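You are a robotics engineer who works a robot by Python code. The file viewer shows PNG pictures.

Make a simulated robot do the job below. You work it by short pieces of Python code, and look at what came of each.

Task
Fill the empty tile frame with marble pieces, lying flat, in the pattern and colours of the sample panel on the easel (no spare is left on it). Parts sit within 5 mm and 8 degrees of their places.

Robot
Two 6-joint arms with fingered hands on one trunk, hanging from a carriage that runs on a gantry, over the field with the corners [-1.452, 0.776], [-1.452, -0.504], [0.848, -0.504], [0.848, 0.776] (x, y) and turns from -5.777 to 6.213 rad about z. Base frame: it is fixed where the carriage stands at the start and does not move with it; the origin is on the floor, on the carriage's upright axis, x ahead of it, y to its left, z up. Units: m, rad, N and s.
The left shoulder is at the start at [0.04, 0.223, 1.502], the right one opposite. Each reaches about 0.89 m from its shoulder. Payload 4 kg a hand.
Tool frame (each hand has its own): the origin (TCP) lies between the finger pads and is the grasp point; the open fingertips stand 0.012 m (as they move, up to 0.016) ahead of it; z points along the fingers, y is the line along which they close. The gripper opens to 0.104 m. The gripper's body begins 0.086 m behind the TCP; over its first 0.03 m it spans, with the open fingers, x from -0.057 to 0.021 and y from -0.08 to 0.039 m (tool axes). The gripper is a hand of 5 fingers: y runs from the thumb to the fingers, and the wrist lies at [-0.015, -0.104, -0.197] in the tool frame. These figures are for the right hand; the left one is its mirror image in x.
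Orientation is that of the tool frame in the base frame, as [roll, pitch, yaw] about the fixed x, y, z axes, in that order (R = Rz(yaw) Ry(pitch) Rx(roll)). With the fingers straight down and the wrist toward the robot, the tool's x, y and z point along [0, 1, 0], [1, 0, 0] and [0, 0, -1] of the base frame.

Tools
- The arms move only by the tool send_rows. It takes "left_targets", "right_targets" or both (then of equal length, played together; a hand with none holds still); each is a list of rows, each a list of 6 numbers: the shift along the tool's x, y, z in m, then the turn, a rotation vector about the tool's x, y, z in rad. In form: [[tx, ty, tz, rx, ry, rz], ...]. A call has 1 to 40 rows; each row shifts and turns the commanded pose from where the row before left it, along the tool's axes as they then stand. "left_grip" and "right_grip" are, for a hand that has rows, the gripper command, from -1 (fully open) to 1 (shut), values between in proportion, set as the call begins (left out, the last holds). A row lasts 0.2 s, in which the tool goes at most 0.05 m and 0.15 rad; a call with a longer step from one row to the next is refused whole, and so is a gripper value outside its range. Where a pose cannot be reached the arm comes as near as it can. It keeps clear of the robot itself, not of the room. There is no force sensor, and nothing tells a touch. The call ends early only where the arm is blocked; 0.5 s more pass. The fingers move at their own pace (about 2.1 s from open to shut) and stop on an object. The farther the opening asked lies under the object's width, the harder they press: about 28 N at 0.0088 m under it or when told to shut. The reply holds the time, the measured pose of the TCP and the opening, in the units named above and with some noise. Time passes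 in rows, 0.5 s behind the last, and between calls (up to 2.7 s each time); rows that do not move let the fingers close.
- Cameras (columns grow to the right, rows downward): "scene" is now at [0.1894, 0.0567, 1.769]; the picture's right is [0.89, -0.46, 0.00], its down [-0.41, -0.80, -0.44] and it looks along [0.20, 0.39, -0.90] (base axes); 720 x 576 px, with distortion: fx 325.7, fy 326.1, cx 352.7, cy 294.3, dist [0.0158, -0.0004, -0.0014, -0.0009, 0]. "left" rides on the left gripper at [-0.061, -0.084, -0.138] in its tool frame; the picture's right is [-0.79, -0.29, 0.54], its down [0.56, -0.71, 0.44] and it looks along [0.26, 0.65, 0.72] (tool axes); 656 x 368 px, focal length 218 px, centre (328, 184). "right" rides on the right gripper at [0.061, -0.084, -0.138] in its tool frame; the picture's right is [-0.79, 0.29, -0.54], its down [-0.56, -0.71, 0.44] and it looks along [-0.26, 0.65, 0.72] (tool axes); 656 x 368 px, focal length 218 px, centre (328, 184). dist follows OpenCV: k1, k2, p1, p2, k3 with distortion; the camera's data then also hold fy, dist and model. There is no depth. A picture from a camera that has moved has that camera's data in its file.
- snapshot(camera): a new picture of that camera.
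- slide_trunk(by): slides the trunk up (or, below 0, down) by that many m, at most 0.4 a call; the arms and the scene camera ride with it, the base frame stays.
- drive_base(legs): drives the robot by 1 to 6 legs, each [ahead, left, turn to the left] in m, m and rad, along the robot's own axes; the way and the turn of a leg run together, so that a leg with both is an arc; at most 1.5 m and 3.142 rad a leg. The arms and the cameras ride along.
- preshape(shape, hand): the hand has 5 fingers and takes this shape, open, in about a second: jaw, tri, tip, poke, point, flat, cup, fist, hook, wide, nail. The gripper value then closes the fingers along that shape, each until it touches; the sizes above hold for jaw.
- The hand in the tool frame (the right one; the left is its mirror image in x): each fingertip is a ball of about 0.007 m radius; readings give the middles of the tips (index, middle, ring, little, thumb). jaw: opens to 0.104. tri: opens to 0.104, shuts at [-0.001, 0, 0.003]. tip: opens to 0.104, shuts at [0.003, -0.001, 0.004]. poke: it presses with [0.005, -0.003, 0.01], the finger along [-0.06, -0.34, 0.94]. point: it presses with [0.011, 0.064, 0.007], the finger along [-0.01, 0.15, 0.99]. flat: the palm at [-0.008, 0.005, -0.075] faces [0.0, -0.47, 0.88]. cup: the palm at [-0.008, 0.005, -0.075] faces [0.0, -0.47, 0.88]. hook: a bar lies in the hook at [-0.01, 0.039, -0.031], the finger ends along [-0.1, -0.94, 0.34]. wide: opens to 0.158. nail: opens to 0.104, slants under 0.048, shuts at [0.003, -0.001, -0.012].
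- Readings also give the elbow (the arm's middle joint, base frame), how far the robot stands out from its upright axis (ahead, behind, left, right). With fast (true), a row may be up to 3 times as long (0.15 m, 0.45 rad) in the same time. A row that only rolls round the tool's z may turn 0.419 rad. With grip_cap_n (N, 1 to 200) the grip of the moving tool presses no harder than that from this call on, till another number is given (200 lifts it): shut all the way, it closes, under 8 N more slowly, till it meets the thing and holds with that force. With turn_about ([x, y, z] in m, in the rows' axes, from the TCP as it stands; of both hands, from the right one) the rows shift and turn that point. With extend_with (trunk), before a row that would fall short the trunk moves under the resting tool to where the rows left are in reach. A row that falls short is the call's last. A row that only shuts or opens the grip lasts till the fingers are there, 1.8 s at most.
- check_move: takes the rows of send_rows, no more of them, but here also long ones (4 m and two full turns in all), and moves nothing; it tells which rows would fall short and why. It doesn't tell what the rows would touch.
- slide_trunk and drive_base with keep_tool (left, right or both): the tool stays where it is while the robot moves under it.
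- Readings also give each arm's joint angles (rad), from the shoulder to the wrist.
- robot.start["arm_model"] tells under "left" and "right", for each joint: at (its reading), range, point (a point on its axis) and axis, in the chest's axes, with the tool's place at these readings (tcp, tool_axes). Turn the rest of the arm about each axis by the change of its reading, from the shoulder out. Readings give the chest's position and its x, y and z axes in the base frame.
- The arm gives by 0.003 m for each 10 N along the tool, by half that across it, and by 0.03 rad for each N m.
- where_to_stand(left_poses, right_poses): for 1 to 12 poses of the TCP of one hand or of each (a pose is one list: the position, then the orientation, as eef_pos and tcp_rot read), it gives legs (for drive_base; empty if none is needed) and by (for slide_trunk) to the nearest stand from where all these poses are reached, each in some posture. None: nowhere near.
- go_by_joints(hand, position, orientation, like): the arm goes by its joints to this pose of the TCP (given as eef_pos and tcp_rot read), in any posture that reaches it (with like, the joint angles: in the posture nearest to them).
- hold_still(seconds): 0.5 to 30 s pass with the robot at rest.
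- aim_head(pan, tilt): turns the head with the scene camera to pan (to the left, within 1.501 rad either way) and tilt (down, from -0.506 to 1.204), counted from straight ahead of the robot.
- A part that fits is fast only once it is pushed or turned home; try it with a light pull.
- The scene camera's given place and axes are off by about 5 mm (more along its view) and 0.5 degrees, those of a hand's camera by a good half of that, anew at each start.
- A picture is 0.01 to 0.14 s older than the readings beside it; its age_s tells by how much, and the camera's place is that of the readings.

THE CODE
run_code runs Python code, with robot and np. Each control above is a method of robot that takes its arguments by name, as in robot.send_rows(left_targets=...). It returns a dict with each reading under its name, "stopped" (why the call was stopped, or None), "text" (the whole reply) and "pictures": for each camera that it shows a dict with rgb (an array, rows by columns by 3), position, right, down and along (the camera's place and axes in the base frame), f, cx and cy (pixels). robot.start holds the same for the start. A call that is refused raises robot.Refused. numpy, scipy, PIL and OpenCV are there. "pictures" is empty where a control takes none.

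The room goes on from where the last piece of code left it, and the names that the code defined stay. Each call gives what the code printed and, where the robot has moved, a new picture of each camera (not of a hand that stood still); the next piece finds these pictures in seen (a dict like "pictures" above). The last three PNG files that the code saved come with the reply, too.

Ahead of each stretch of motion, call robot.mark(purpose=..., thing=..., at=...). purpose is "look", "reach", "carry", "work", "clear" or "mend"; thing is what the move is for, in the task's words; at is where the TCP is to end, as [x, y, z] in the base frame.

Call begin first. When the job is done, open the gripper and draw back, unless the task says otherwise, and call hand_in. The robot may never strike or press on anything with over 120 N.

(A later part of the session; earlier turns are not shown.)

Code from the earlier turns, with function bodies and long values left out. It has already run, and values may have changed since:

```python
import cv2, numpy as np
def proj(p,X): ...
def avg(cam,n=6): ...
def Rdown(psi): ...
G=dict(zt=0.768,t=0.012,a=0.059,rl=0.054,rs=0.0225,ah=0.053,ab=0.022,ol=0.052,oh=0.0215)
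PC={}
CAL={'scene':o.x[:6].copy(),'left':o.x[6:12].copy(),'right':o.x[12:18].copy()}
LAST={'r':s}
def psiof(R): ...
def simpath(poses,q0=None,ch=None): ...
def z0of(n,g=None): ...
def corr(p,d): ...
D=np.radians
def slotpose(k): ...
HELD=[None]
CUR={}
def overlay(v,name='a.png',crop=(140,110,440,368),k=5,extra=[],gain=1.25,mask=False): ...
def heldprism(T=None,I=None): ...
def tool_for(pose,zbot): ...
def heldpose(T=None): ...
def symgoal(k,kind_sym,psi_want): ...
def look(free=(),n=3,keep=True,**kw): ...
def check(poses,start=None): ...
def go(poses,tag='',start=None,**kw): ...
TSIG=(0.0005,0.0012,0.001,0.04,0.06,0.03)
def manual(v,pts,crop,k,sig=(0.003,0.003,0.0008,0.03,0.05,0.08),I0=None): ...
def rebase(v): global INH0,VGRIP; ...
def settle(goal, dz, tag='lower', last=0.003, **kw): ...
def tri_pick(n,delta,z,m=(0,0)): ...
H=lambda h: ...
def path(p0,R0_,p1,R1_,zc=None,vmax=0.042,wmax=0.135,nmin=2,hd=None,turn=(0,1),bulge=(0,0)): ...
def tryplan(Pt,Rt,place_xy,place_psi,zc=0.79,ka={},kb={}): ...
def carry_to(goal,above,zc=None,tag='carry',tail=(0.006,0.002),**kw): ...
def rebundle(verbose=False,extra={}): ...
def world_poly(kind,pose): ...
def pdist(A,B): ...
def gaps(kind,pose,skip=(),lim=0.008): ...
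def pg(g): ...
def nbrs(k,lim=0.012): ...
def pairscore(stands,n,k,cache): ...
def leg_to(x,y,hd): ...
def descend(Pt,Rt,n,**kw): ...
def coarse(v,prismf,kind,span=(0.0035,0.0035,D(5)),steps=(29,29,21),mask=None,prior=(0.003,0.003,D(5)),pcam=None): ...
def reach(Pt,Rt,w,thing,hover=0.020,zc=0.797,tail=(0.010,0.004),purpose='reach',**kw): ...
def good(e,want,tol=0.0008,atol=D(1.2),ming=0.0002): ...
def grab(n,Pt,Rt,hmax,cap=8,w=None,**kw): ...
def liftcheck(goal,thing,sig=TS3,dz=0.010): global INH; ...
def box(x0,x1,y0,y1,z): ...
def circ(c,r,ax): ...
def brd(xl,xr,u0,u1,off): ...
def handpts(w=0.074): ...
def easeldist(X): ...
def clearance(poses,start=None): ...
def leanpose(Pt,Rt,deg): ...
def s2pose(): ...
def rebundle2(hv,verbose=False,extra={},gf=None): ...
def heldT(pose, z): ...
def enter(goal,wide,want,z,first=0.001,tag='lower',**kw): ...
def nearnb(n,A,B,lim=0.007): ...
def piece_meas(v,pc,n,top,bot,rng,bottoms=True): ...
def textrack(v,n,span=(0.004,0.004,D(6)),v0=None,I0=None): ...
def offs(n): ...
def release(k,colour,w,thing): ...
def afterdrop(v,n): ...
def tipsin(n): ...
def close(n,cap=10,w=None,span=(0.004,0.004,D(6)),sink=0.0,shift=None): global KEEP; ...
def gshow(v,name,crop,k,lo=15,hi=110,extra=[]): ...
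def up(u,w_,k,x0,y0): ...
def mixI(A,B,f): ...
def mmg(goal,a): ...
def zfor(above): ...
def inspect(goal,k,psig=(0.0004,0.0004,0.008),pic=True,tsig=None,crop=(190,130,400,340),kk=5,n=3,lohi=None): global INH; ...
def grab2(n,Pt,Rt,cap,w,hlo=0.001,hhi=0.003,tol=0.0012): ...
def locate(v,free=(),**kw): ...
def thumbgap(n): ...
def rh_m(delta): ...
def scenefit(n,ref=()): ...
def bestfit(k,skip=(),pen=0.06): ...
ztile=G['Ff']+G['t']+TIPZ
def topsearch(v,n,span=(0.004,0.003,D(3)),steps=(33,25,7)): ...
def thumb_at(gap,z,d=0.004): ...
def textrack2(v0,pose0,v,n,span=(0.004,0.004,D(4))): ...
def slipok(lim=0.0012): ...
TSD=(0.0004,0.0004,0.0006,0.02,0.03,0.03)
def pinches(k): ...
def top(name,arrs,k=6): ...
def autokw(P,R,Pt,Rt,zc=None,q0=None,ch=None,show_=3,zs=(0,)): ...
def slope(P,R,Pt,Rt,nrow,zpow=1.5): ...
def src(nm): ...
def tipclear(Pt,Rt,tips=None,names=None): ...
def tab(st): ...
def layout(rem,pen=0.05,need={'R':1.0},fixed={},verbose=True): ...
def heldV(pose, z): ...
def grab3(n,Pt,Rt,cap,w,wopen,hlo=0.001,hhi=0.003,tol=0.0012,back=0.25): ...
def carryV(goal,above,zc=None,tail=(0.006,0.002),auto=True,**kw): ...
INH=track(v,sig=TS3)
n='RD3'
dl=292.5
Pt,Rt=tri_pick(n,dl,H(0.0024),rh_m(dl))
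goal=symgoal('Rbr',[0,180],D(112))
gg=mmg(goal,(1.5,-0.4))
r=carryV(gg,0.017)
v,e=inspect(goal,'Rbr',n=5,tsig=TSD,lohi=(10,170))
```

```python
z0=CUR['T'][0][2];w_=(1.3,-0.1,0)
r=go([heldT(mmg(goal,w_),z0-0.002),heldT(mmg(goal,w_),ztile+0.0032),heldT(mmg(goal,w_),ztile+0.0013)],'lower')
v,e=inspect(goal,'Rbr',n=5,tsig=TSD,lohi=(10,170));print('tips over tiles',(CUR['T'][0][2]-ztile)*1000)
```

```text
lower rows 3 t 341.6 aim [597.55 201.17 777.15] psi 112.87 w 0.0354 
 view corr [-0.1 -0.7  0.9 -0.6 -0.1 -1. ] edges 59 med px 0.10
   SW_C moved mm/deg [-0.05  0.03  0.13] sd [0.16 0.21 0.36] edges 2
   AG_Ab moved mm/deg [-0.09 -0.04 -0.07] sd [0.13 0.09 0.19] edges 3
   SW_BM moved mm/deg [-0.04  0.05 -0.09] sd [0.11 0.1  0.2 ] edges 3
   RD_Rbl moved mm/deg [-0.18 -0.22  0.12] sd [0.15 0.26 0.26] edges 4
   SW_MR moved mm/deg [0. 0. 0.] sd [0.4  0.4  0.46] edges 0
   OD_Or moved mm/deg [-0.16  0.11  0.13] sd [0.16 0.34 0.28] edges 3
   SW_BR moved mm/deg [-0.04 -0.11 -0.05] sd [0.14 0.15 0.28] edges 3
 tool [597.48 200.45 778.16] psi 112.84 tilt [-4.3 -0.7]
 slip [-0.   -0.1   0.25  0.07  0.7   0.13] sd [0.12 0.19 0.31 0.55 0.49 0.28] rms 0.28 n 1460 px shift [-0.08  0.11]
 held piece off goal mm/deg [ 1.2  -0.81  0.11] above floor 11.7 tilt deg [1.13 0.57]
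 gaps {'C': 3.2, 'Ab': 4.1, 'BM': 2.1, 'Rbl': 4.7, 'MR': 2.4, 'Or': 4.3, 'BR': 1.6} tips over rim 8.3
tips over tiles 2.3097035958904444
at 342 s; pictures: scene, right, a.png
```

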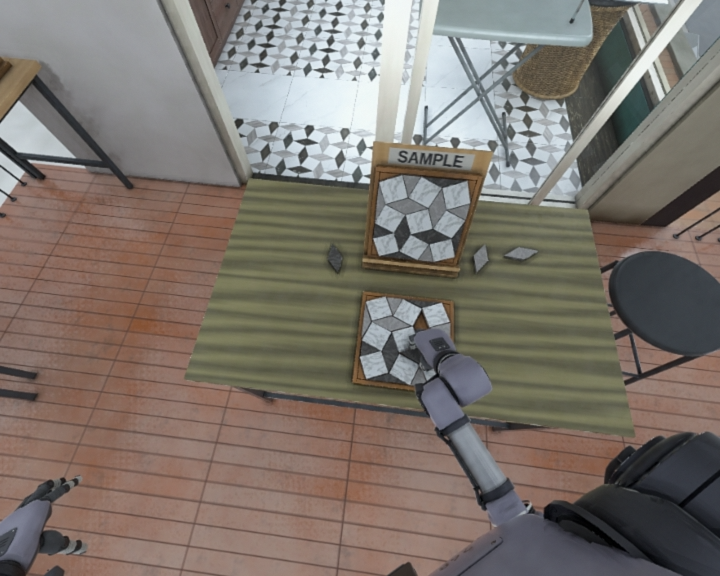

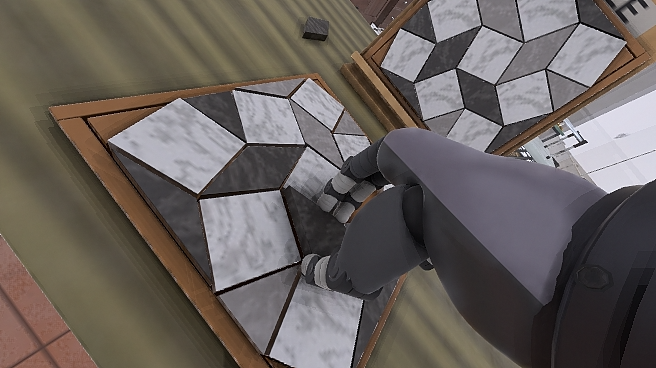

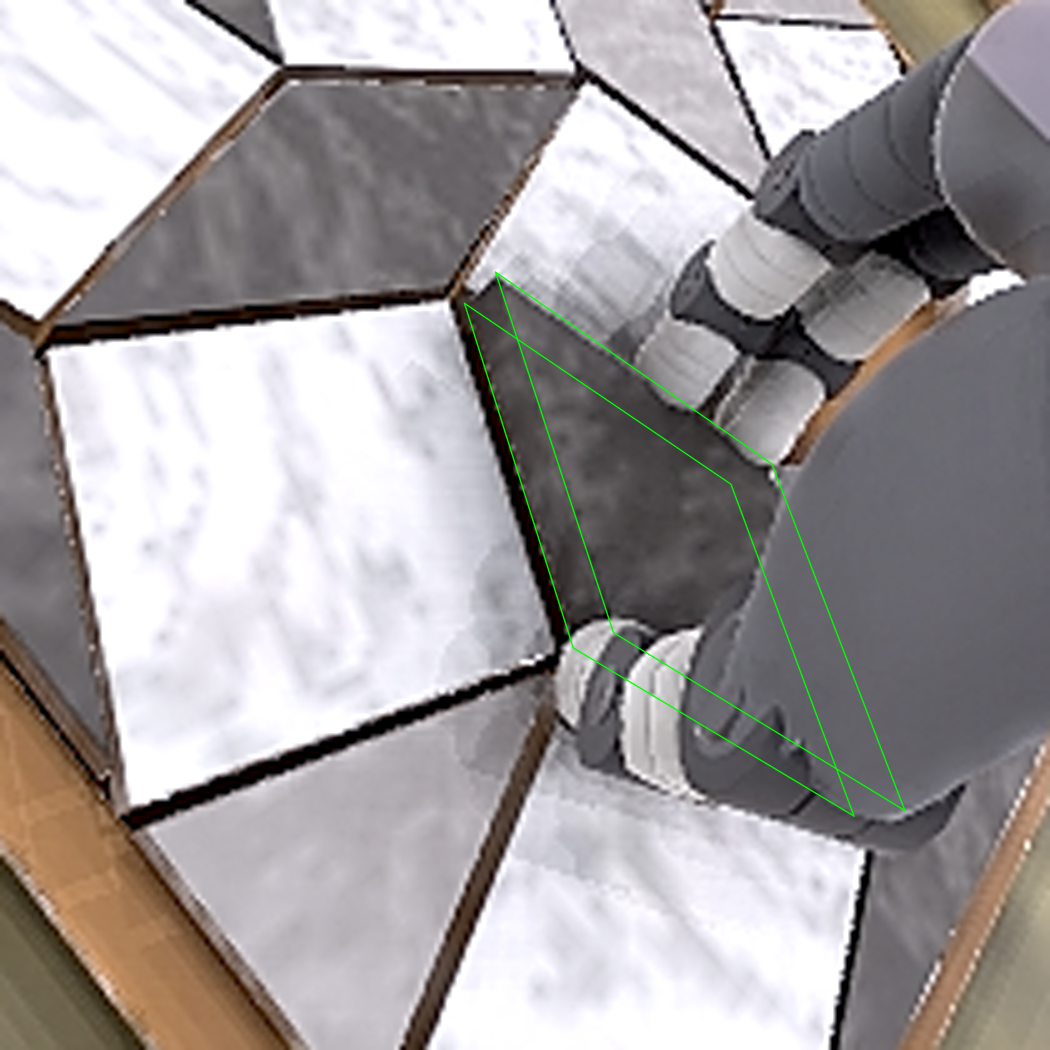

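```python
r=go([heldT(mmg(goal,(1.3,-0.55,0.05)),CUR['T'][0][2]-0.0011)],'lower')
v,e=inspect(goal,'Rbr',n=5,tsig=TSD,pic=False);ht=(CUR['T'][0][2]-ztile)*1000;print('tips over tiles',ht)
g=gaps('R',heldpose()[0])
if min(g.values())>0.001 and 0.2<ht<1.7:
    v=release('Rbr','D',0.046,'dark marble rhombus');overlay(v,crop=(190,130,400,340),k=5,gain=1.5)
```

```text
lower rows 1 t 342.2 aim [597.58 200.71 777.06] psi 112.78 w 0.0354 
 view corr [ 0.3  0.1  0.1 -0.7  1.4  0.4] edges 58 med px 0.10
   SW_C moved mm/deg [ 0.02 -0.01  0.05] sd [0.16 0.2  0.35] edges 2
   AG_Ab moved mm/deg [ 0.03 -0.03  0.02] sd [0.13 0.1  0.19] edges 3
   SW_BM moved mm/deg [ 0.03 -0.04  0.  ] sd [0.11 0.11 0.2 ] edges 3
   RD_Rbl moved mm/deg [ 0.06 -0.09 -0.  ] sd [0.15 0.26 0.27] edges 4
   SW_MR moved mm/deg [0. 0. 0.] sd [0.4  0.4  0.46] edges 0
   OD_Or moved mm/deg [-0.07  0.22  0.14] sd [0.15 0.34 0.27] edges 3
   SW_BR moved mm/deg [-0.   -0.   -0.01] sd [0.2  0.37 0.29] edges 2
 tool [597.2  200.58 777.17] psi 112.82 tilt [-4.9 -0.8]
 slip [-0.02 -0.09  0.24  0.03  0.53  0.16] sd [0.12 0.19 0.31 0.53 0.47 0.29] rms 0.28 n 1460 px shift [-0.07  0.12]
 held piece off goal mm/deg [ 0.93 -0.66  0.06] above floor 10.7 tilt deg [1.02 0.47]
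 gaps {'C': 2.9, 'Ab': 4.3, 'BM': 2.2, 'Rbl': 4.5, 'MR': 2.4, 'Or': 4.5, 'BR': 1.8} tips over rim 7.3
tips over tiles 1.3249565104476169
open 343.4 0.0448 [[0.0085, 0.0295, 0.0035], [-0.0099, 0.0304, 0.0032], [0.0004, -0.0305, 0.0032]]
 view corr [ 0.5  0.1  0.1 -0.3  1.2 -0.1] edges 64 med px 0.15
 tool [597.31 200.6  777.39] psi 112.86 tilt [-4.6 -1.2]
  veining RD_Rbr [-1.6  -0.01 -1.19] rms 0.41 n 924
  by veining [-0.67 -0.68 -1.13]
 view corr [ 0.5  0.1 -0.  -0.7  1.4  0.2] edges 62 med px 0.10
   RD_Rbr moved mm/deg [ 0.   -0.04  0.02] sd [0.32 0.24 0.38] edges 2
   SW_C moved mm/deg [-0.02  0.09 -0.04] sd [0.15 0.14 0.33] edges 3
   SW_BM moved mm/deg [-0.05 -0.05  0.14] sd [0.1  0.09 0.19] edges 4
   RD_Rbl moved mm/deg [-0.08 -0.12  0.06] sd [0.15 0.26 0.26] edges 4
   SW_MR moved mm/deg [0. 0. 0.] sd [0.4  0.4  0.46] edges 0
   SW_BR moved mm/deg [0.02 0.01 0.04] sd [0.18 0.37 0.3 ] edges 2
   SW_C [0.28 0.18 0.15]
   AG_Ab [ 1.11 -1.3  -0.05]
   SW_BM [ 1.03 -1.28 -0.31]
   AG_At [ 0.93 -1.28 -0.15]
   AD_Al [ 1.17 -0.7   1.15]
   SW_TM [ 0.64 -1.67 -0.94]
   SW_ML [ 0.13 -0.92 -0.02]
   OD_Ob [ 0.4  -0.33 -0.17]
   OG_Ol [-1.52 -0.67  0.07]
   SW_TL [-0.97  0.76  0.14]
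   RG_Rtl [-3.69 -0.74 -0.16]
   SW_BL [-0.19  0.41 -0.09]
   RD_Rbl [ 0.39 -1.68 -1.05]
   OD_Ot [ 0.38 -0.94  1.66]
   AG_Ar [ 0.56  0.45 -1.08]
   SW_MR [ 0.49 -0.08  0.26]
   SW_TR [-0.66  0.5  -0.03]
   OD_Or [ 1.23  0.83 -0.3 ]
   SW_BR [ 1.93 -0.1  -0.27]
   RD_Rbr [-0.67 -0.71 -1.1 ]
 gaps {'C': 1.5, 'Ab': 4.8, 'BM': 2.0, 'Rbl': 3.4, 'MR': 2.9, 'Or': 6.4, 'BR': 1.6}
at 343 s; pictures: scene, right, a.png
```

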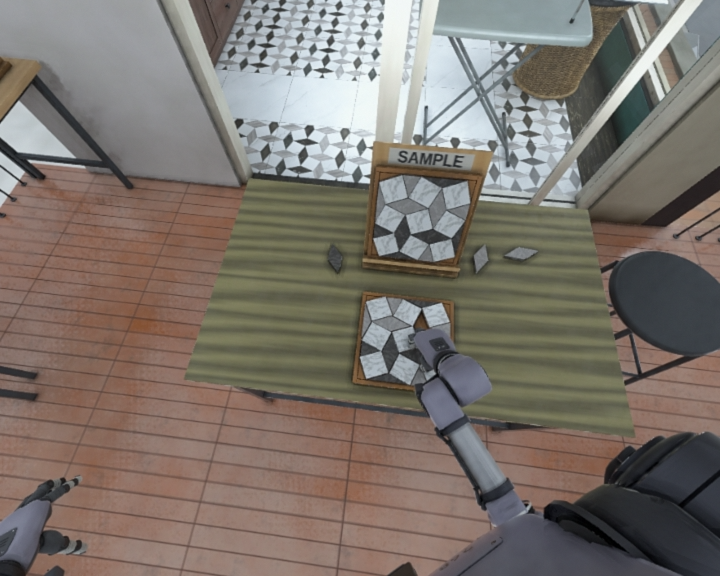

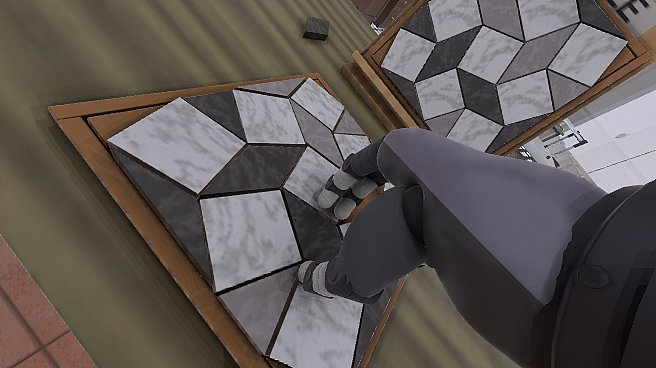

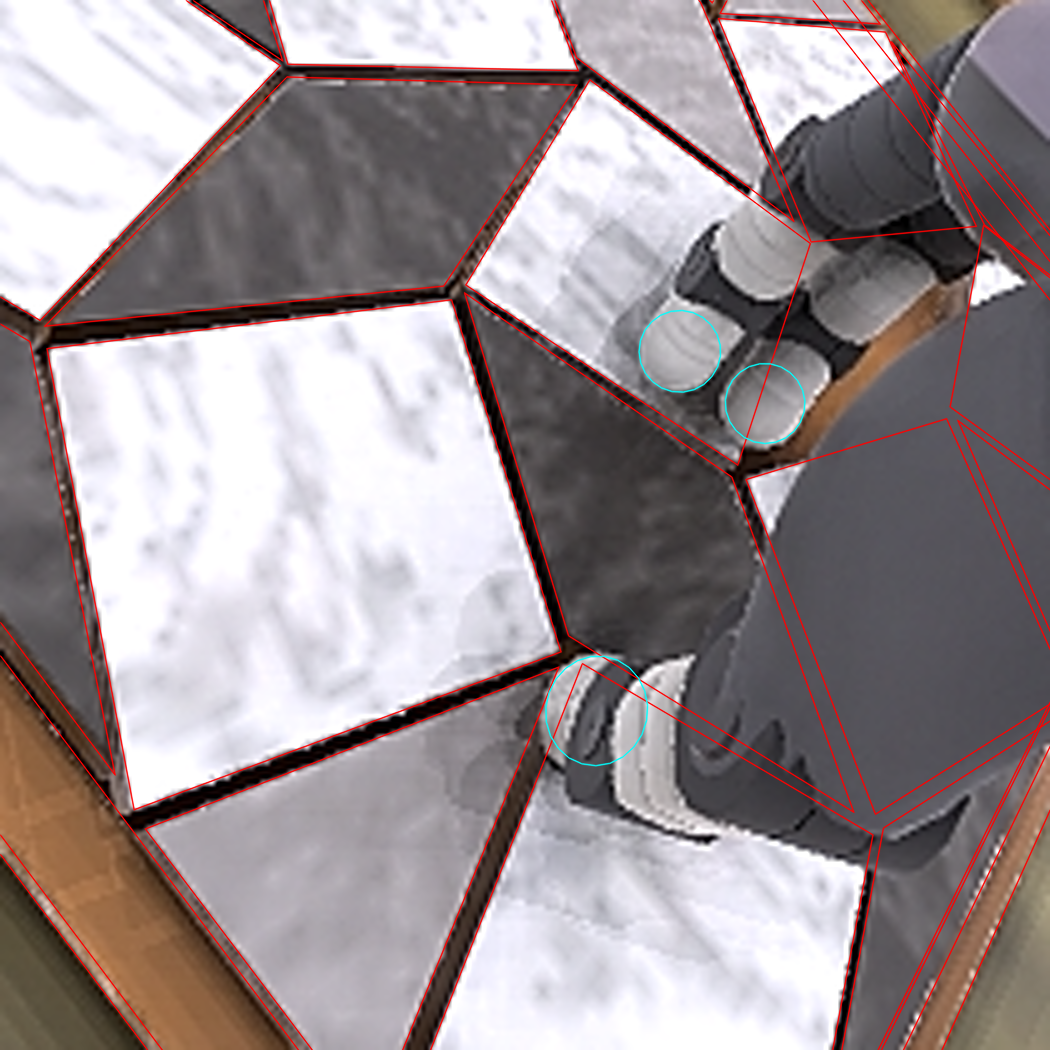

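```python
ps=avg('scene',6);pc=corr(ps,CAL['scene'])
def meancol(p,kind,pose,z,shr=0.6):
    W=world_poly(kind,pose);W=W.mean(0)+(W-W.mean(0))*shr;uv=proj(p,np.c_[W,np.full(len(W),z)]);m=np.zeros(p['rgb'].shape[:2],np.uint8);cv2.fillPoly(m,[np.round(uv).astype(np.int32)],1);return np.round(np.asarray(p['rgb'],float)[m>0].mean(0))
for n_ in ['RG2','RG3','RD1','RG_Rtl','RD_Rbl','OG_Ol','AG_At']: print(n_,meancol(pc,n_[0],PC[n_],z0of(n_)+G['t']))
P,R=CUR['T'];gT=slotpose('Rtr')
for n in ['RG2','RG3']:
    dl=247.5;Pt,Rt=tri_pick(n,dl,H(0.0024),rh_m(dl));print(n,Pt,np.degrees(psiof(Rt)),'clear',clearance([(Pt,Rt)],(Pt+[0,0,0.03],Rt)).min())
    kw,qe=autokw(P,R,Pt+[0,0,0.027],Rt,zc=0.792,show_=3)
    Q,E=simpath([(Pt,Rt)],qe);print(np.round(Q,2),E)
    autokw(Pt+[0,0,0.01],Rt,np.r_[gT[:2],0.789],Rdown(D(157.5)),zc=0.791,q0=Q[-1],show_=3)
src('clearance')
```

```text
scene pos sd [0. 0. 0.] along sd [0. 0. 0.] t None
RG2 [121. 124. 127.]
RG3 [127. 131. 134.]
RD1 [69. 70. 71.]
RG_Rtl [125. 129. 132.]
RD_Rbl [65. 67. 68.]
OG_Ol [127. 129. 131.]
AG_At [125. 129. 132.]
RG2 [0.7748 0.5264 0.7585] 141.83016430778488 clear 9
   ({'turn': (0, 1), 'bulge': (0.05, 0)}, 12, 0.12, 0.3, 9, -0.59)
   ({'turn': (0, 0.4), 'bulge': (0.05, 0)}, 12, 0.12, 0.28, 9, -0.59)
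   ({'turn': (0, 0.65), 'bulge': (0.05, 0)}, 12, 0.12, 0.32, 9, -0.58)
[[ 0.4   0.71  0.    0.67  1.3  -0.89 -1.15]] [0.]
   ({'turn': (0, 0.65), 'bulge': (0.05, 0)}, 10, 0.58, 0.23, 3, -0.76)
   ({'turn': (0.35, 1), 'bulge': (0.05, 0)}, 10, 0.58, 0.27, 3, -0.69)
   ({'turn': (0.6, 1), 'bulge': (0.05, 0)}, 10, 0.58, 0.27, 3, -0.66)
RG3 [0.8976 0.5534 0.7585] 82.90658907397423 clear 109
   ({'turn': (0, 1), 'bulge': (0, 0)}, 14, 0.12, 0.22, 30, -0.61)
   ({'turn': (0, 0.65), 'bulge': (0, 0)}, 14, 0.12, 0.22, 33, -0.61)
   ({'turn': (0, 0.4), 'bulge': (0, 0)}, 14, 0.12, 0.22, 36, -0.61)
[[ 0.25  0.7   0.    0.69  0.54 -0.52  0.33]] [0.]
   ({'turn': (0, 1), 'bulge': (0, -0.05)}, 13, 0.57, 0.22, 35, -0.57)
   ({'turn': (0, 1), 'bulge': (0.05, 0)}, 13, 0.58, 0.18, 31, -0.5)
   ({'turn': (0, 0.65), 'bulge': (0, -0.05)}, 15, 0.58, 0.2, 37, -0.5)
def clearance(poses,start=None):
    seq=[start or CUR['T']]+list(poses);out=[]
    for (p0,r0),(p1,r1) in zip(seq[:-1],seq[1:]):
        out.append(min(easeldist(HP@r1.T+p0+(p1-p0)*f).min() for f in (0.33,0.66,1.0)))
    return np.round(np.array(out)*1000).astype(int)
at 343 s; pictures: none, as the robot has not moved
```

```python
n='RG3';dl=247.5;Pt,Rt=tri_pick(n,dl,H(0.0024),rh_m(dl));P,R=CUR['T'];kw=dict(turn=(0,0.65),bulge=(0,0))
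c=check(path(P,R,Pt+[0,0,0.027],Rt,zc=0.792,**kw)+[(Pt+[0,0,0.01],Rt),(Pt-[0,0,0.002],Rt)]);print(c['text'][:200])
if c['text'].startswith('every row'):
    r=reach(Pt,Rt,0.056,'grey marble rhombus',hover=0.018,zc=0.792,tail=(0.009,0.003),**kw);print(r['clock'],r['stopped'],r['right_grip_width'])
    v=look([n],rngs=(5,2.5,1.2));overlay(v,gain=1.5);print(tipsin(n).tolist())
```

```text
every row is in reach
right fingertips at the last pose, as now bent (base frame): [[0.894, 0.583, 0.753], [0.912, 0.581, 0.753], [0.923, 0.542, 0.814], [0.939, 0.537, 0.82], [0.895, 0.522, 0.754]]
 sim margin 0.12 q5 [-0.91 -0.58] max step 0.22
reach rows 16 t 346.9 aim [897.64 553.41 776.53] psi 82.91 w 0.054 
346.9 None 0.054
 view corr [ 0.7  0.  -0.3  0.5  0.7 -0.2] edges 9 med px 0.06
   RG3 moved mm/deg [-0.17 -0.3   0.09] sd [0.32 0.47 0.19] edges 5
 tool [899.18 552.64 775.42] psi 83.17 tilt [-2.4  0.6]
[[-10.9, -34.4, 26.8], [-28.2, -26.5, 27.2], [8.0, 35.2, 28.4]]
at 347 s; pictures: scene, right, a.png
```

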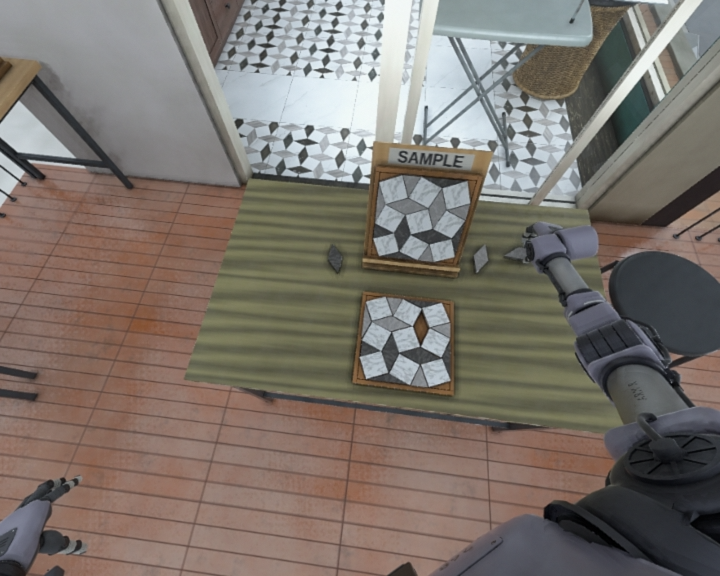

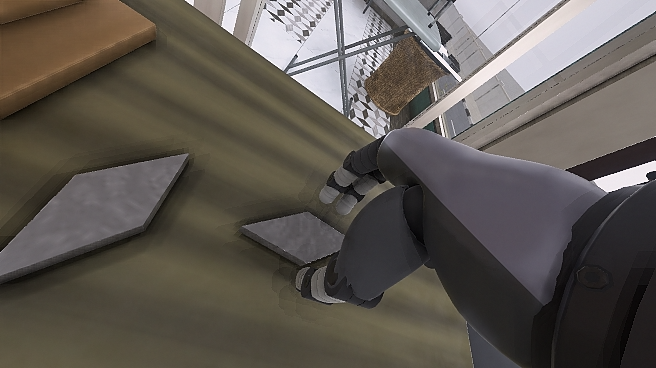

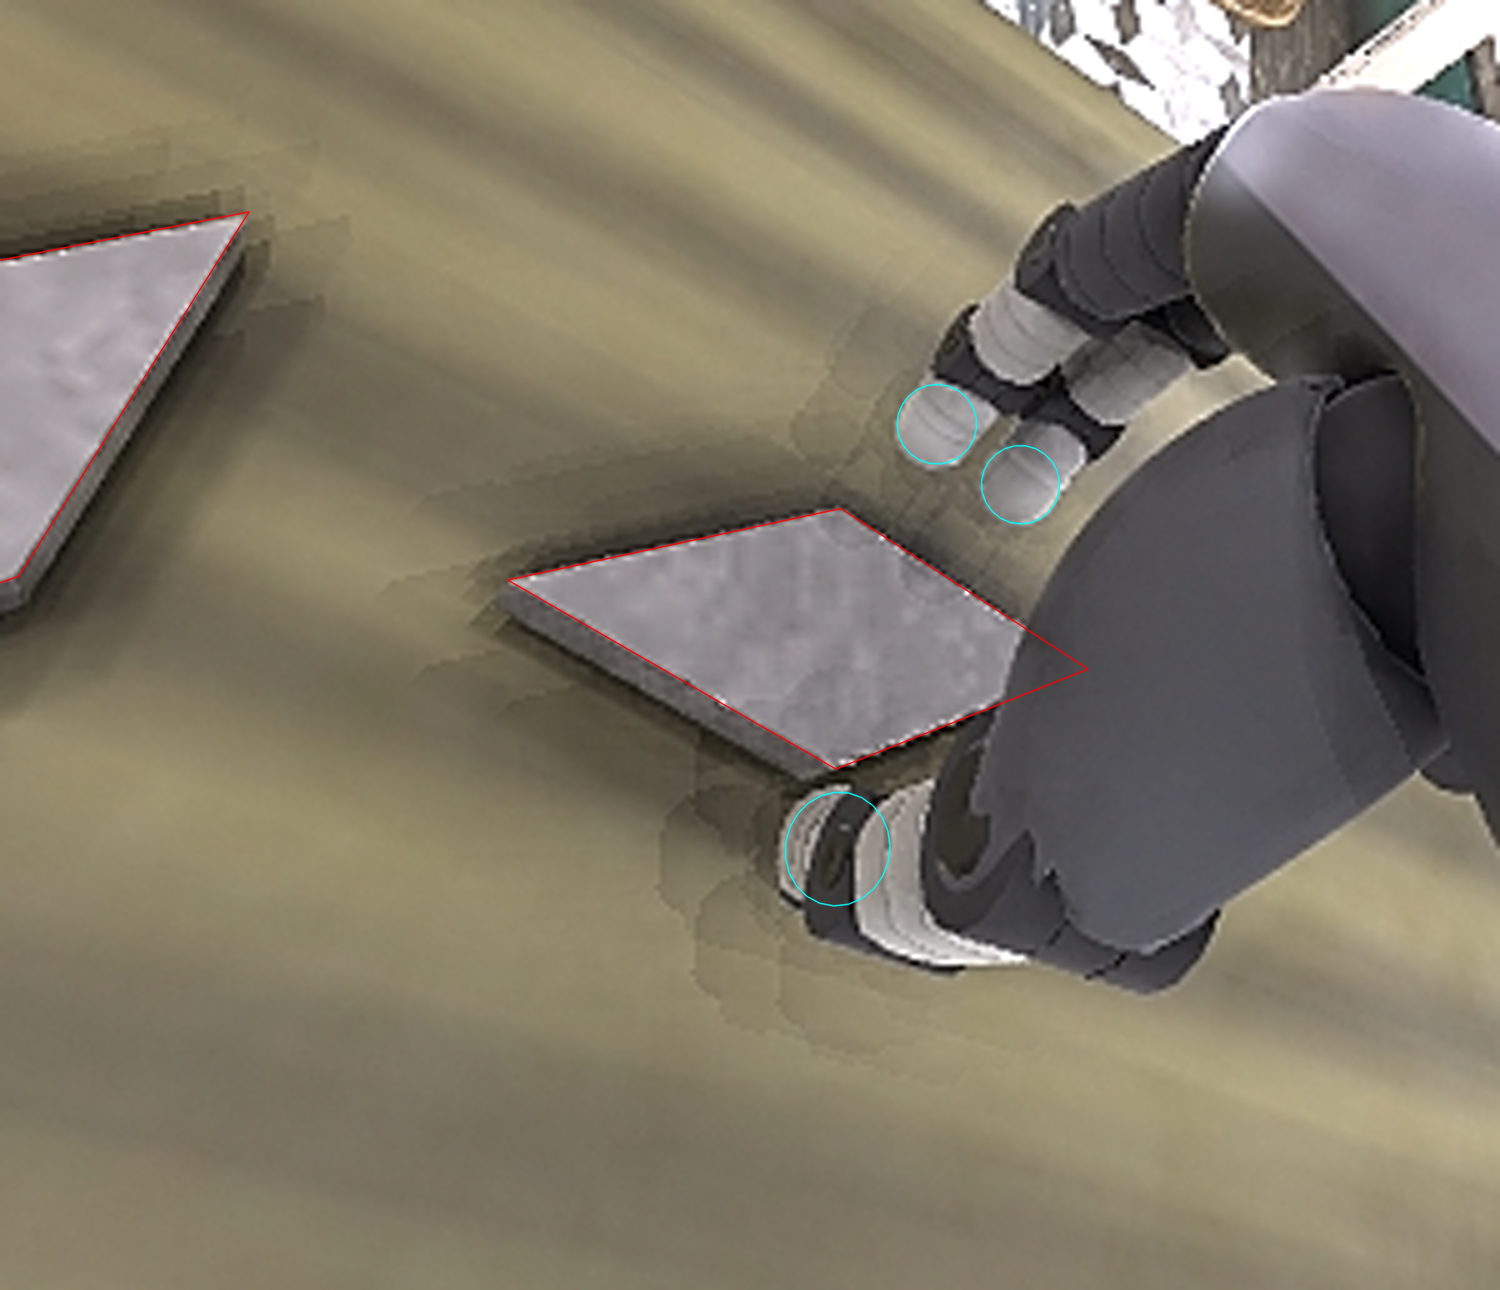

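```python
Pt,Rt=tri_pick(n,dl,H(0.0024),rh_m(dl))
v=grab3(n,Pt,Rt,10,0.029,0.056,hlo=0.0016,hhi=0.0029,tol=0.0013)
overlay(v,crop=(220,170,370,290),k=7,gain=1.6,extra=list(heldprism()) if HELD[0] else [])
```

```text
down rows 3 t 347.9 aim [897.9  553.   758.53] psi 82.99 w 0.054 
 view corr [-0.   0.1  0.3  0.   0.3  0.4] edges 7 med px 0.14
   RG3 moved mm/deg [0.17 0.04 0.17] sd [0.22 0.25 0.18] edges 3
 tool [898.24 552.47 760.09] psi 82.70 tilt [6.7 2.6]
 off aim [ 0.35 -0.53  1.56] tips over table 4.0
 tips [[-10.3, -34.5, 11.5], [-27.4, -26.3, 12.0], [9.5, 34.9, 12.9]]
 d [0.86 0.54 1.56]
close 349.7 0.038 [[0.008, 0.0258, 0.004], [-0.0102, 0.0256, 0.0041], [0.0004, -0.0254, 0.0024]]
 view corr [ 0.6  0.6  0.2 -0.2  0.5 -0.5] edges 4 med px 0.23
 tool [898.29 552.53 758.79] psi 82.64 tilt [7.9 0.7]
  coarse RG3 [ 0.29  0.57 -1.2 ] score 7.2 3
 view corr [ 0.6  0.7  0.2 -0.2  0.5 -0.3] edges 6 med px 0.14
   RG3 moved mm/deg [-0.17  0.11  0.49] sd [0.36 0.45 0.27] edges 2
 in hand [4.93 0.84 2.3 ] yaw -22.32
 pushed by [ 0.12  0.68 -0.71] tips [[-6.7, -24.3, 10.3], [-23.4, -17.2, 10.4], [5.8, 26.0, 11.9]]
at 350 s; pictures: scene, right, a.png
```

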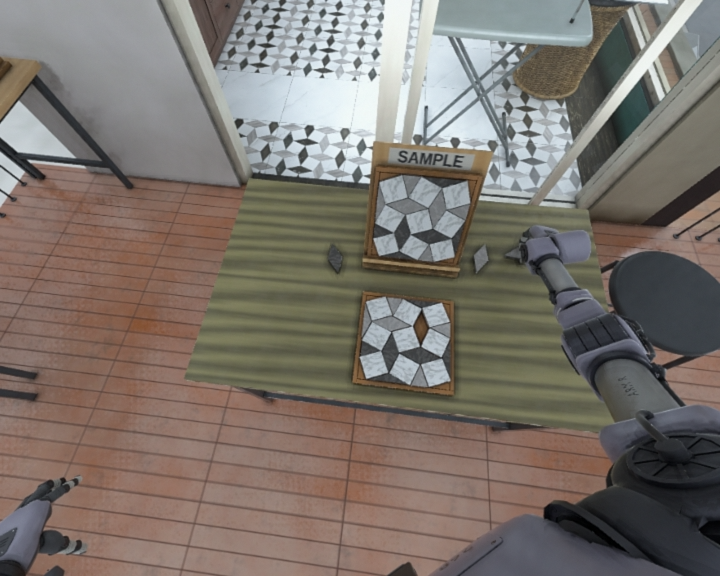

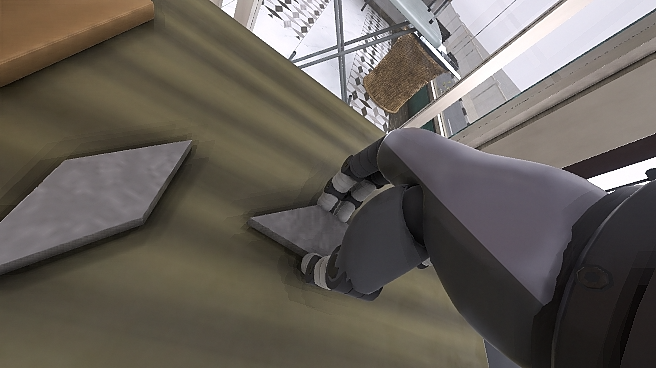

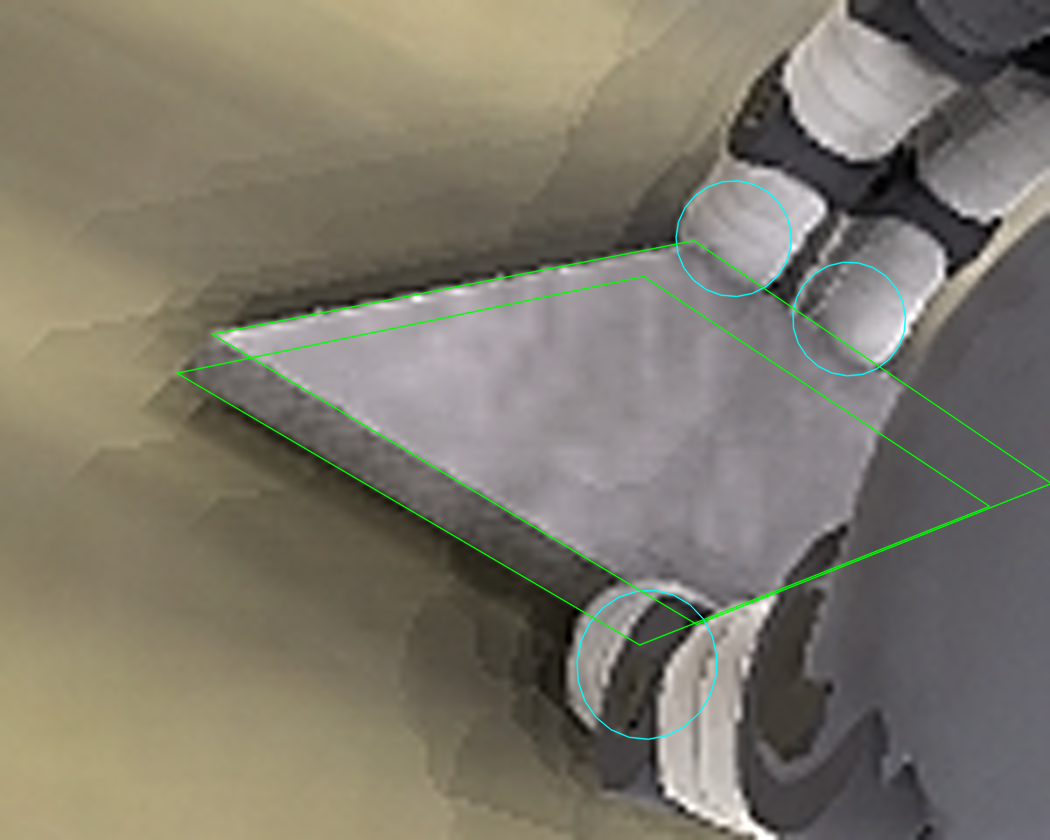

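```python
goal=symgoal('Rtr',[0,180],D(157));print(goal,np.degrees(psiof(tool_for(goal,0.76)[1])))
v=liftcheck(goal,'grey marble rhombus',sig=TSIG);print(slipok(),INH['p']*1000,LAST['r']['right_grip_width'])
overlay(v,crop=(220,170,370,290),k=7,gain=1.6,extra=list(heldprism()))
```

```text
[0.6018 0.2817 4.7123] 157.67576655233574
lift rows 2 t 350.6 aim [898.3  552.49 768.8 ] psi 82.64 w 0.0378 
[[0.008, 0.0258, 0.004], [-0.0104, 0.0267, 0.0028], [0.0004, -0.0254, 0.0024]]
 view corr [-0.4  0.1 -0.8  0.  -1.  -0.1] edges 4 med px 0.30
 tool [897.05 553.69 769.53] psi 82.70 tilt [11.1  3. ]
 slip [-0.05  0.04  0.13 -0.19  0.14 -0.01] sd [0.1  0.15 0.27 0.26 0.29 0.12] rms 0.18 n 2036 px shift [-0.    0.03]
True [4.8798 0.8787 2.4369] 0.0378
at 351 s; pictures: scene, right, a.png
```

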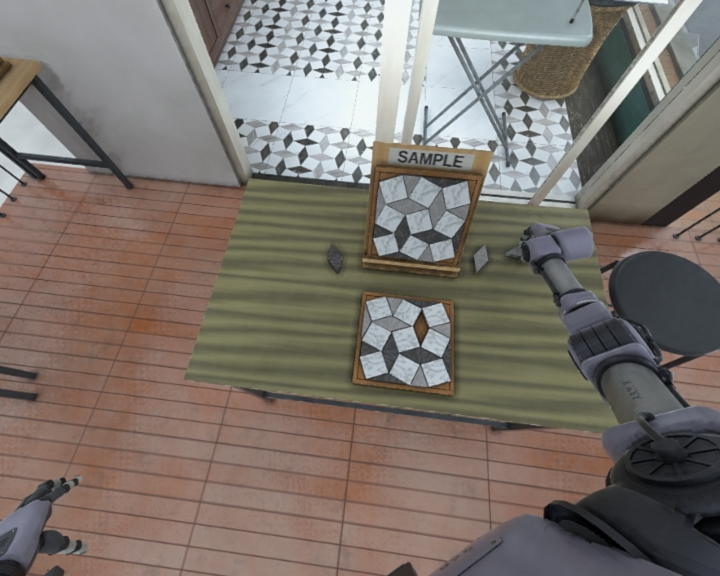

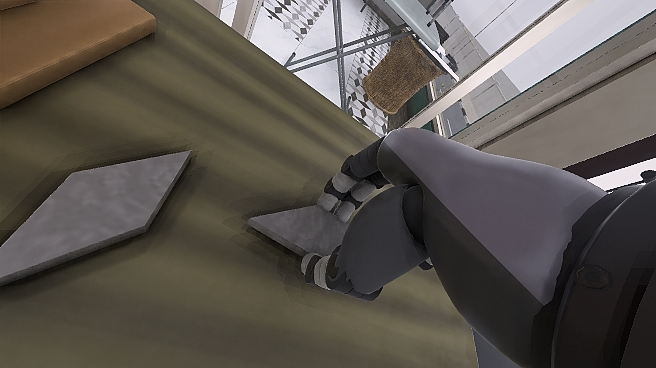

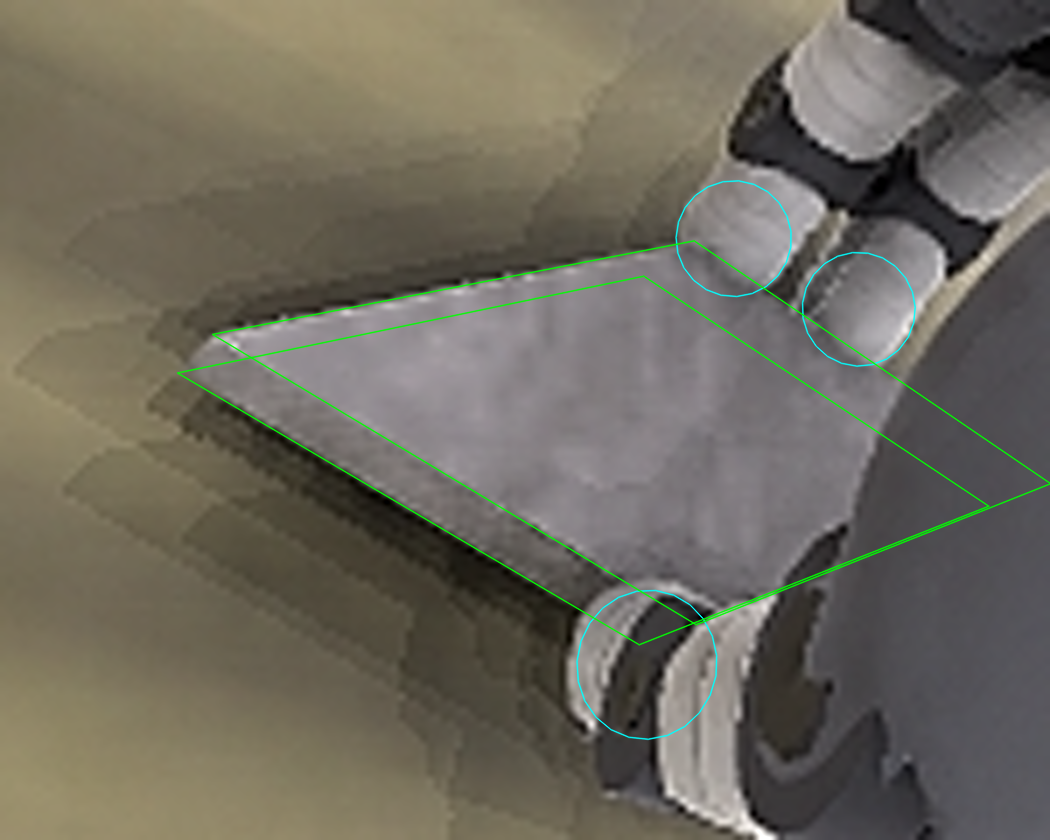

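```python
gg=mmg(goal,(0.5,-1.3))
r=carryV(gg,0.017,turn=(0,1),bulge=(0,-0.05));print(r['clock'],r['stopped'],r['right_grip_width'])
v,e=inspect(goal,'Rtr',n=5,tsig=TSIG);bf=bestfit('Rtr')
```

```text
sim margin 0.58 q5 [-0.97 -0.57] max step 0.22
carry rows 15 t 354.0 aim [604.92 284.59 783.61] psi 157.66 w 0.0378 
354.0 None 0.0378
 view corr [ 0.8 -0.1  0.4 -0.2 -0.3 -0.7] edges 73 med px 0.11
   SW_C moved mm/deg [-0.08 -0.08 -0.12] sd [0.15 0.11 0.27] edges 3
   SW_TM moved mm/deg [0.06 0.13 0.07] sd [0.37 0.22 0.39] edges 1
   RG_Rtl moved mm/deg [ 0.36  0.25 -0.12] sd [0.22 0.12 0.21] edges 4
   OD_Ot moved mm/deg [-0.01  0.22  0.18] sd [0.4  0.34 0.42] edges 1
   AG_Ar moved mm/deg [ 0.03  0.12 -0.02] sd [0.08 0.13 0.22] edges 3
   SW_MR moved mm/deg [-0.11  0.04 -0.04] sd [0.08 0.1  0.16] edges 4
   SW_TR moved mm/deg [ 0.    0.02 -0.09] sd [0.11 0.15 0.25] edges 2
   RD_Rbr moved mm/deg [ 0.34 -0.41 -0.4 ] sd [0.21 0.11 0.19] edges 4
 tool [604.69 284.48 785.97] psi 157.73 tilt [-8.2 -3. ]
 slip [-0.15  0.01  0.2  -0.16  0.16 -0.18] sd [0.2  0.31 0.52 0.6  0.68 0.31] rms 0.41 n 2033 px shift [0.05 0.2 ]
 held piece off goal mm/deg [ 0.32 -1.33  0.24] above floor 19.3 tilt deg [0.75 0.69]
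 gaps {'C': 1.7, 'TM': 1.0, 'Rtl': 7.5, 'Ot': 4.6, 'Ar': 4.6, 'MR': 1.5, 'TR': 1.8, 'Rbr': 3.6} tips over rim 16.1
 best pose in Rtr [ 0.53 -1.18  0.  ] {'C': 1.8, 'TM': 1.3, 'Rtl': 7.7, 'Ot': 4.4, 'Ar': 4.4, 'MR': 1.4, 'TR': 1.6, 'Rbr': 3.8}
at 354 s; pictures: scene, right, a.png
```

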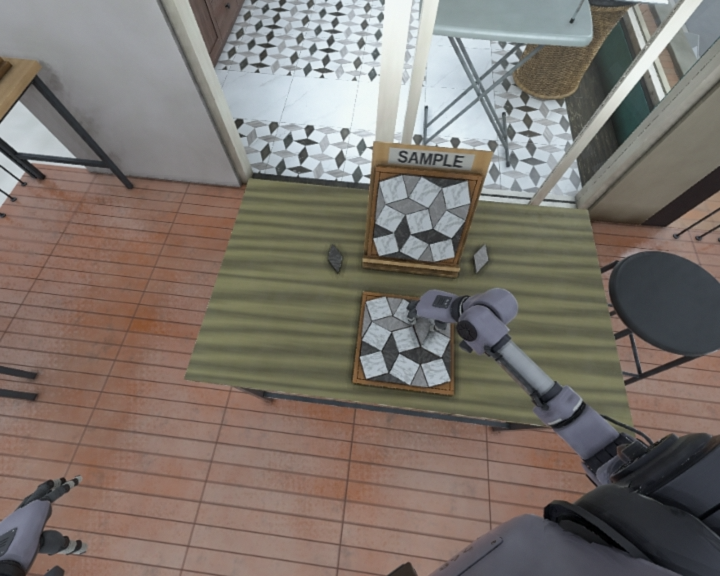

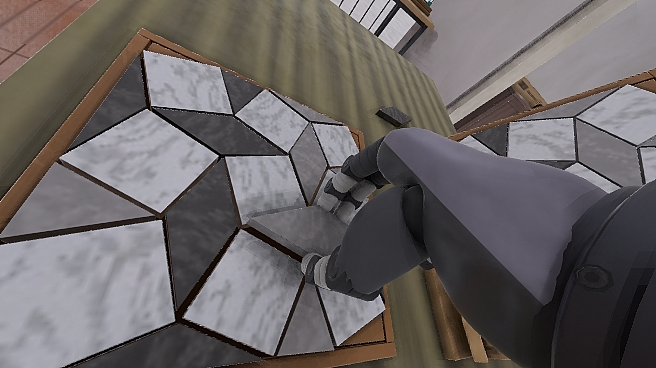

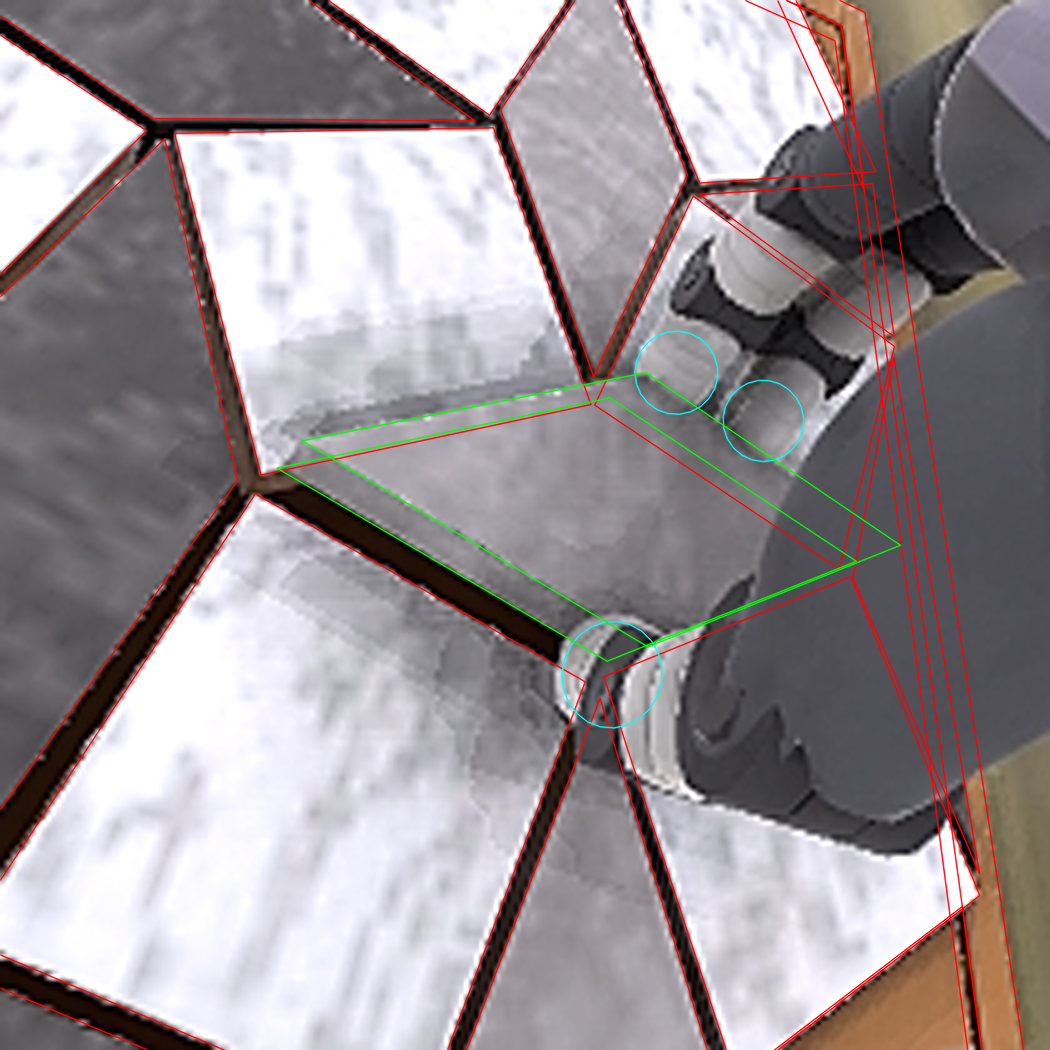

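```python
w_=(0.5,-1.2,0.05)
r=go([heldT(mmg(goal,w_),zfor(0.0158)),heldT(mmg(goal,w_),zfor(0.0137))],'lower')
v,e=inspect(goal,'Rtr',n=5,tsig=TSIG,pic=False);print('tips over tiles',(CUR['T'][0][2]-ztile)*1000)
```

```text
lower rows 2 t 354.7 aim [604.88 284.6  780.34] psi 157.54 w 0.0378 
 view corr [-0.7  1.2  0.1  0.7  1.4  0.2] edges 75 med px 0.10
   SW_C moved mm/deg [ 0.02  0.05 -0.03] sd [0.14 0.11 0.26] edges 3
   SW_TM moved mm/deg [0.   0.01 0.14] sd [0.37 0.22 0.39] edges 1
   RG_Rtl moved mm/deg [ 0.05  0.03 -0.01] sd [0.22 0.11 0.21] edges 4
   OD_Ot moved mm/deg [-0.12  0.29  0.27] sd [0.39 0.31 0.4 ] edges 2
   AG_Ar moved mm/deg [ 0.02  0.12 -0.02] sd [0.08 0.13 0.22] edges 3
   SW_MR moved mm/deg [ 0.06  0.07 -0.11] sd [0.08 0.1  0.18] edges 3
   SW_TR moved mm/deg [-0.01  0.08  0.01] sd [0.11 0.15 0.24] edges 3
   RD_Rbr moved mm/deg [ 0.09 -0.01  0.02] sd [0.2  0.11 0.19] edges 4
 tool [604.92 284.87 779.94] psi 157.72 tilt [-6.5 -3.9]
 slip [-0.16 -0.    0.18 -0.12  0.16 -0.17] sd [0.2  0.31 0.51 0.6  0.67 0.3 ] rms 0.41 n 2033 px shift [0.06 0.21]
 held piece off goal mm/deg [ 0.57 -0.95  0.23] above floor 13.3 tilt deg [0.61 0.77]
 gaps {'C': 2.0, 'TM': 1.1, 'Rtl': 7.7, 'Ot': 4.5, 'Ar': 4.3, 'MR': 1.4, 'TR': 1.5, 'Rbr': 4.0} tips over rim 10.1
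tips over tiles 4.091899843202795
at 355 s; pictures: scene, right
```

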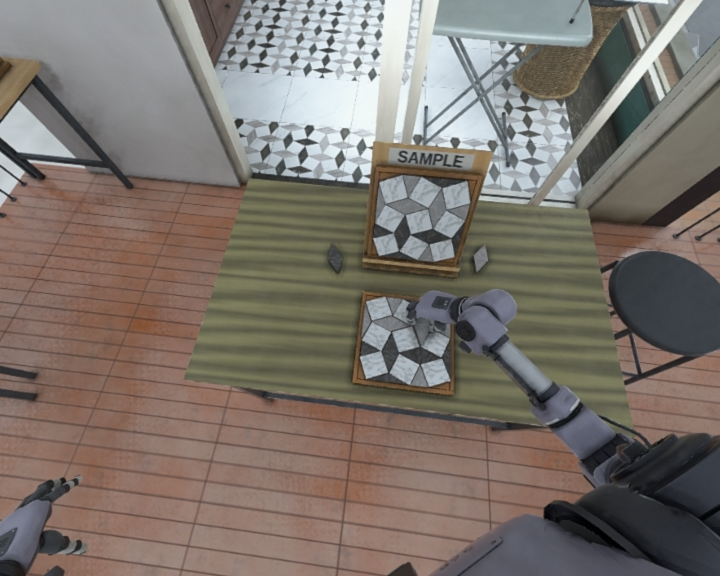

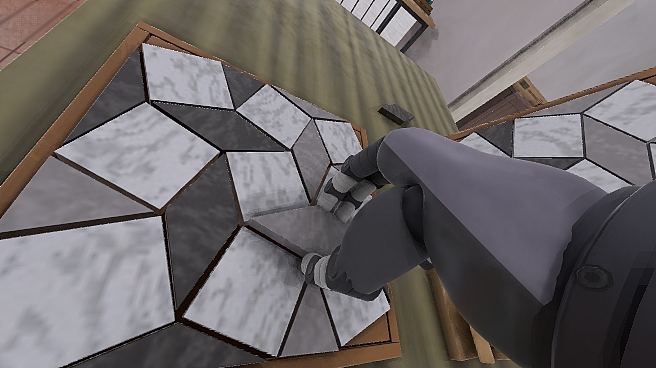

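```python
p_in=INH['p'].copy()
r=go([heldT(mmg(goal,(0.55,-1.1,0.05)),ztile+0.0022),heldT(mmg(goal,(0.55,-1.1,0.05)),ztile+0.0010)],'lower')
v,e=inspect(goal,'Rtr',n=5,tsig=TSIG,pic=False);ht=(CUR['T'][0][2]-ztile)*1000;print('tips over tiles',ht,(INH['p']-p_in)*1000)
g=gaps('R',heldpose()[0])
if min(g.values())>0.0008 and 0.2<ht<1.7 and np.linalg.norm(INH['p']-p_in)<0.0005:
    v=release('Rtr','G',0.046,'grey marble rhombus');overlay(v,crop=(190,130,400,340),k=5,gain=1.5)
```

```text
lower rows 2 t 355.2 aim [604.91 284.71 776.85] psi 157.55 w 0.0378 
 view corr [-0.4 -0.2  1.  -0.3  0.3 -0.7] edges 74 med px 0.11
   SW_C moved mm/deg [-0.03 -0.02 -0.05] sd [0.14 0.11 0.26] edges 3
   SW_TM moved mm/deg [-0.01 -0.01  0.02] sd [0.37 0.21 0.38] edges 1
   RG_Rtl moved mm/deg [ 0.06  0.03 -0.01] sd [0.22 0.12 0.2 ] edges 4
   OD_Ot moved mm/deg [-0.06  0.2   0.18] sd [0.39 0.32 0.4 ] edges 2
   AG_Ar moved mm/deg [ 0.04 -0.01  0.01] sd [0.08 0.13 0.22] edges 3
   SW_MR moved mm/deg [ 0.08 -0.02  0.09] sd [0.08 0.1  0.18] edges 3
   SW_TR moved mm/deg [ 0.08  0.01 -0.04] sd [0.11 0.15 0.24] edges 3
   RD_Rbr moved mm/deg [ 0.06 -0.03  0.02] sd [0.2  0.11 0.19] edges 4
 tool [605.61 285.11 777.74] psi 157.22 tilt [-7.2 -3.5]
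 slip [-0.14  0.01  0.16 -0.36  0.3  -0.23] sd [0.2  0.31 0.52 0.62 0.67 0.3 ] rms 0.41 n 2033 px shift [0.06 0.18]
 held piece off goal mm/deg [ 1.21 -0.69 -0.21] above floor 11.1 tilt deg [0.93 0.78]
 gaps {'C': 2.5, 'TM': 2.0, 'Ot': 4.4, 'Ar': 3.7, 'MR': 1.1, 'TR': 0.7, 'Rbr': 4.3} tips over rim 7.9
tips over tiles 1.8945239677656822 [ 0.0172  0.0112 -0.0186]
at 355 s; pictures: scene
```

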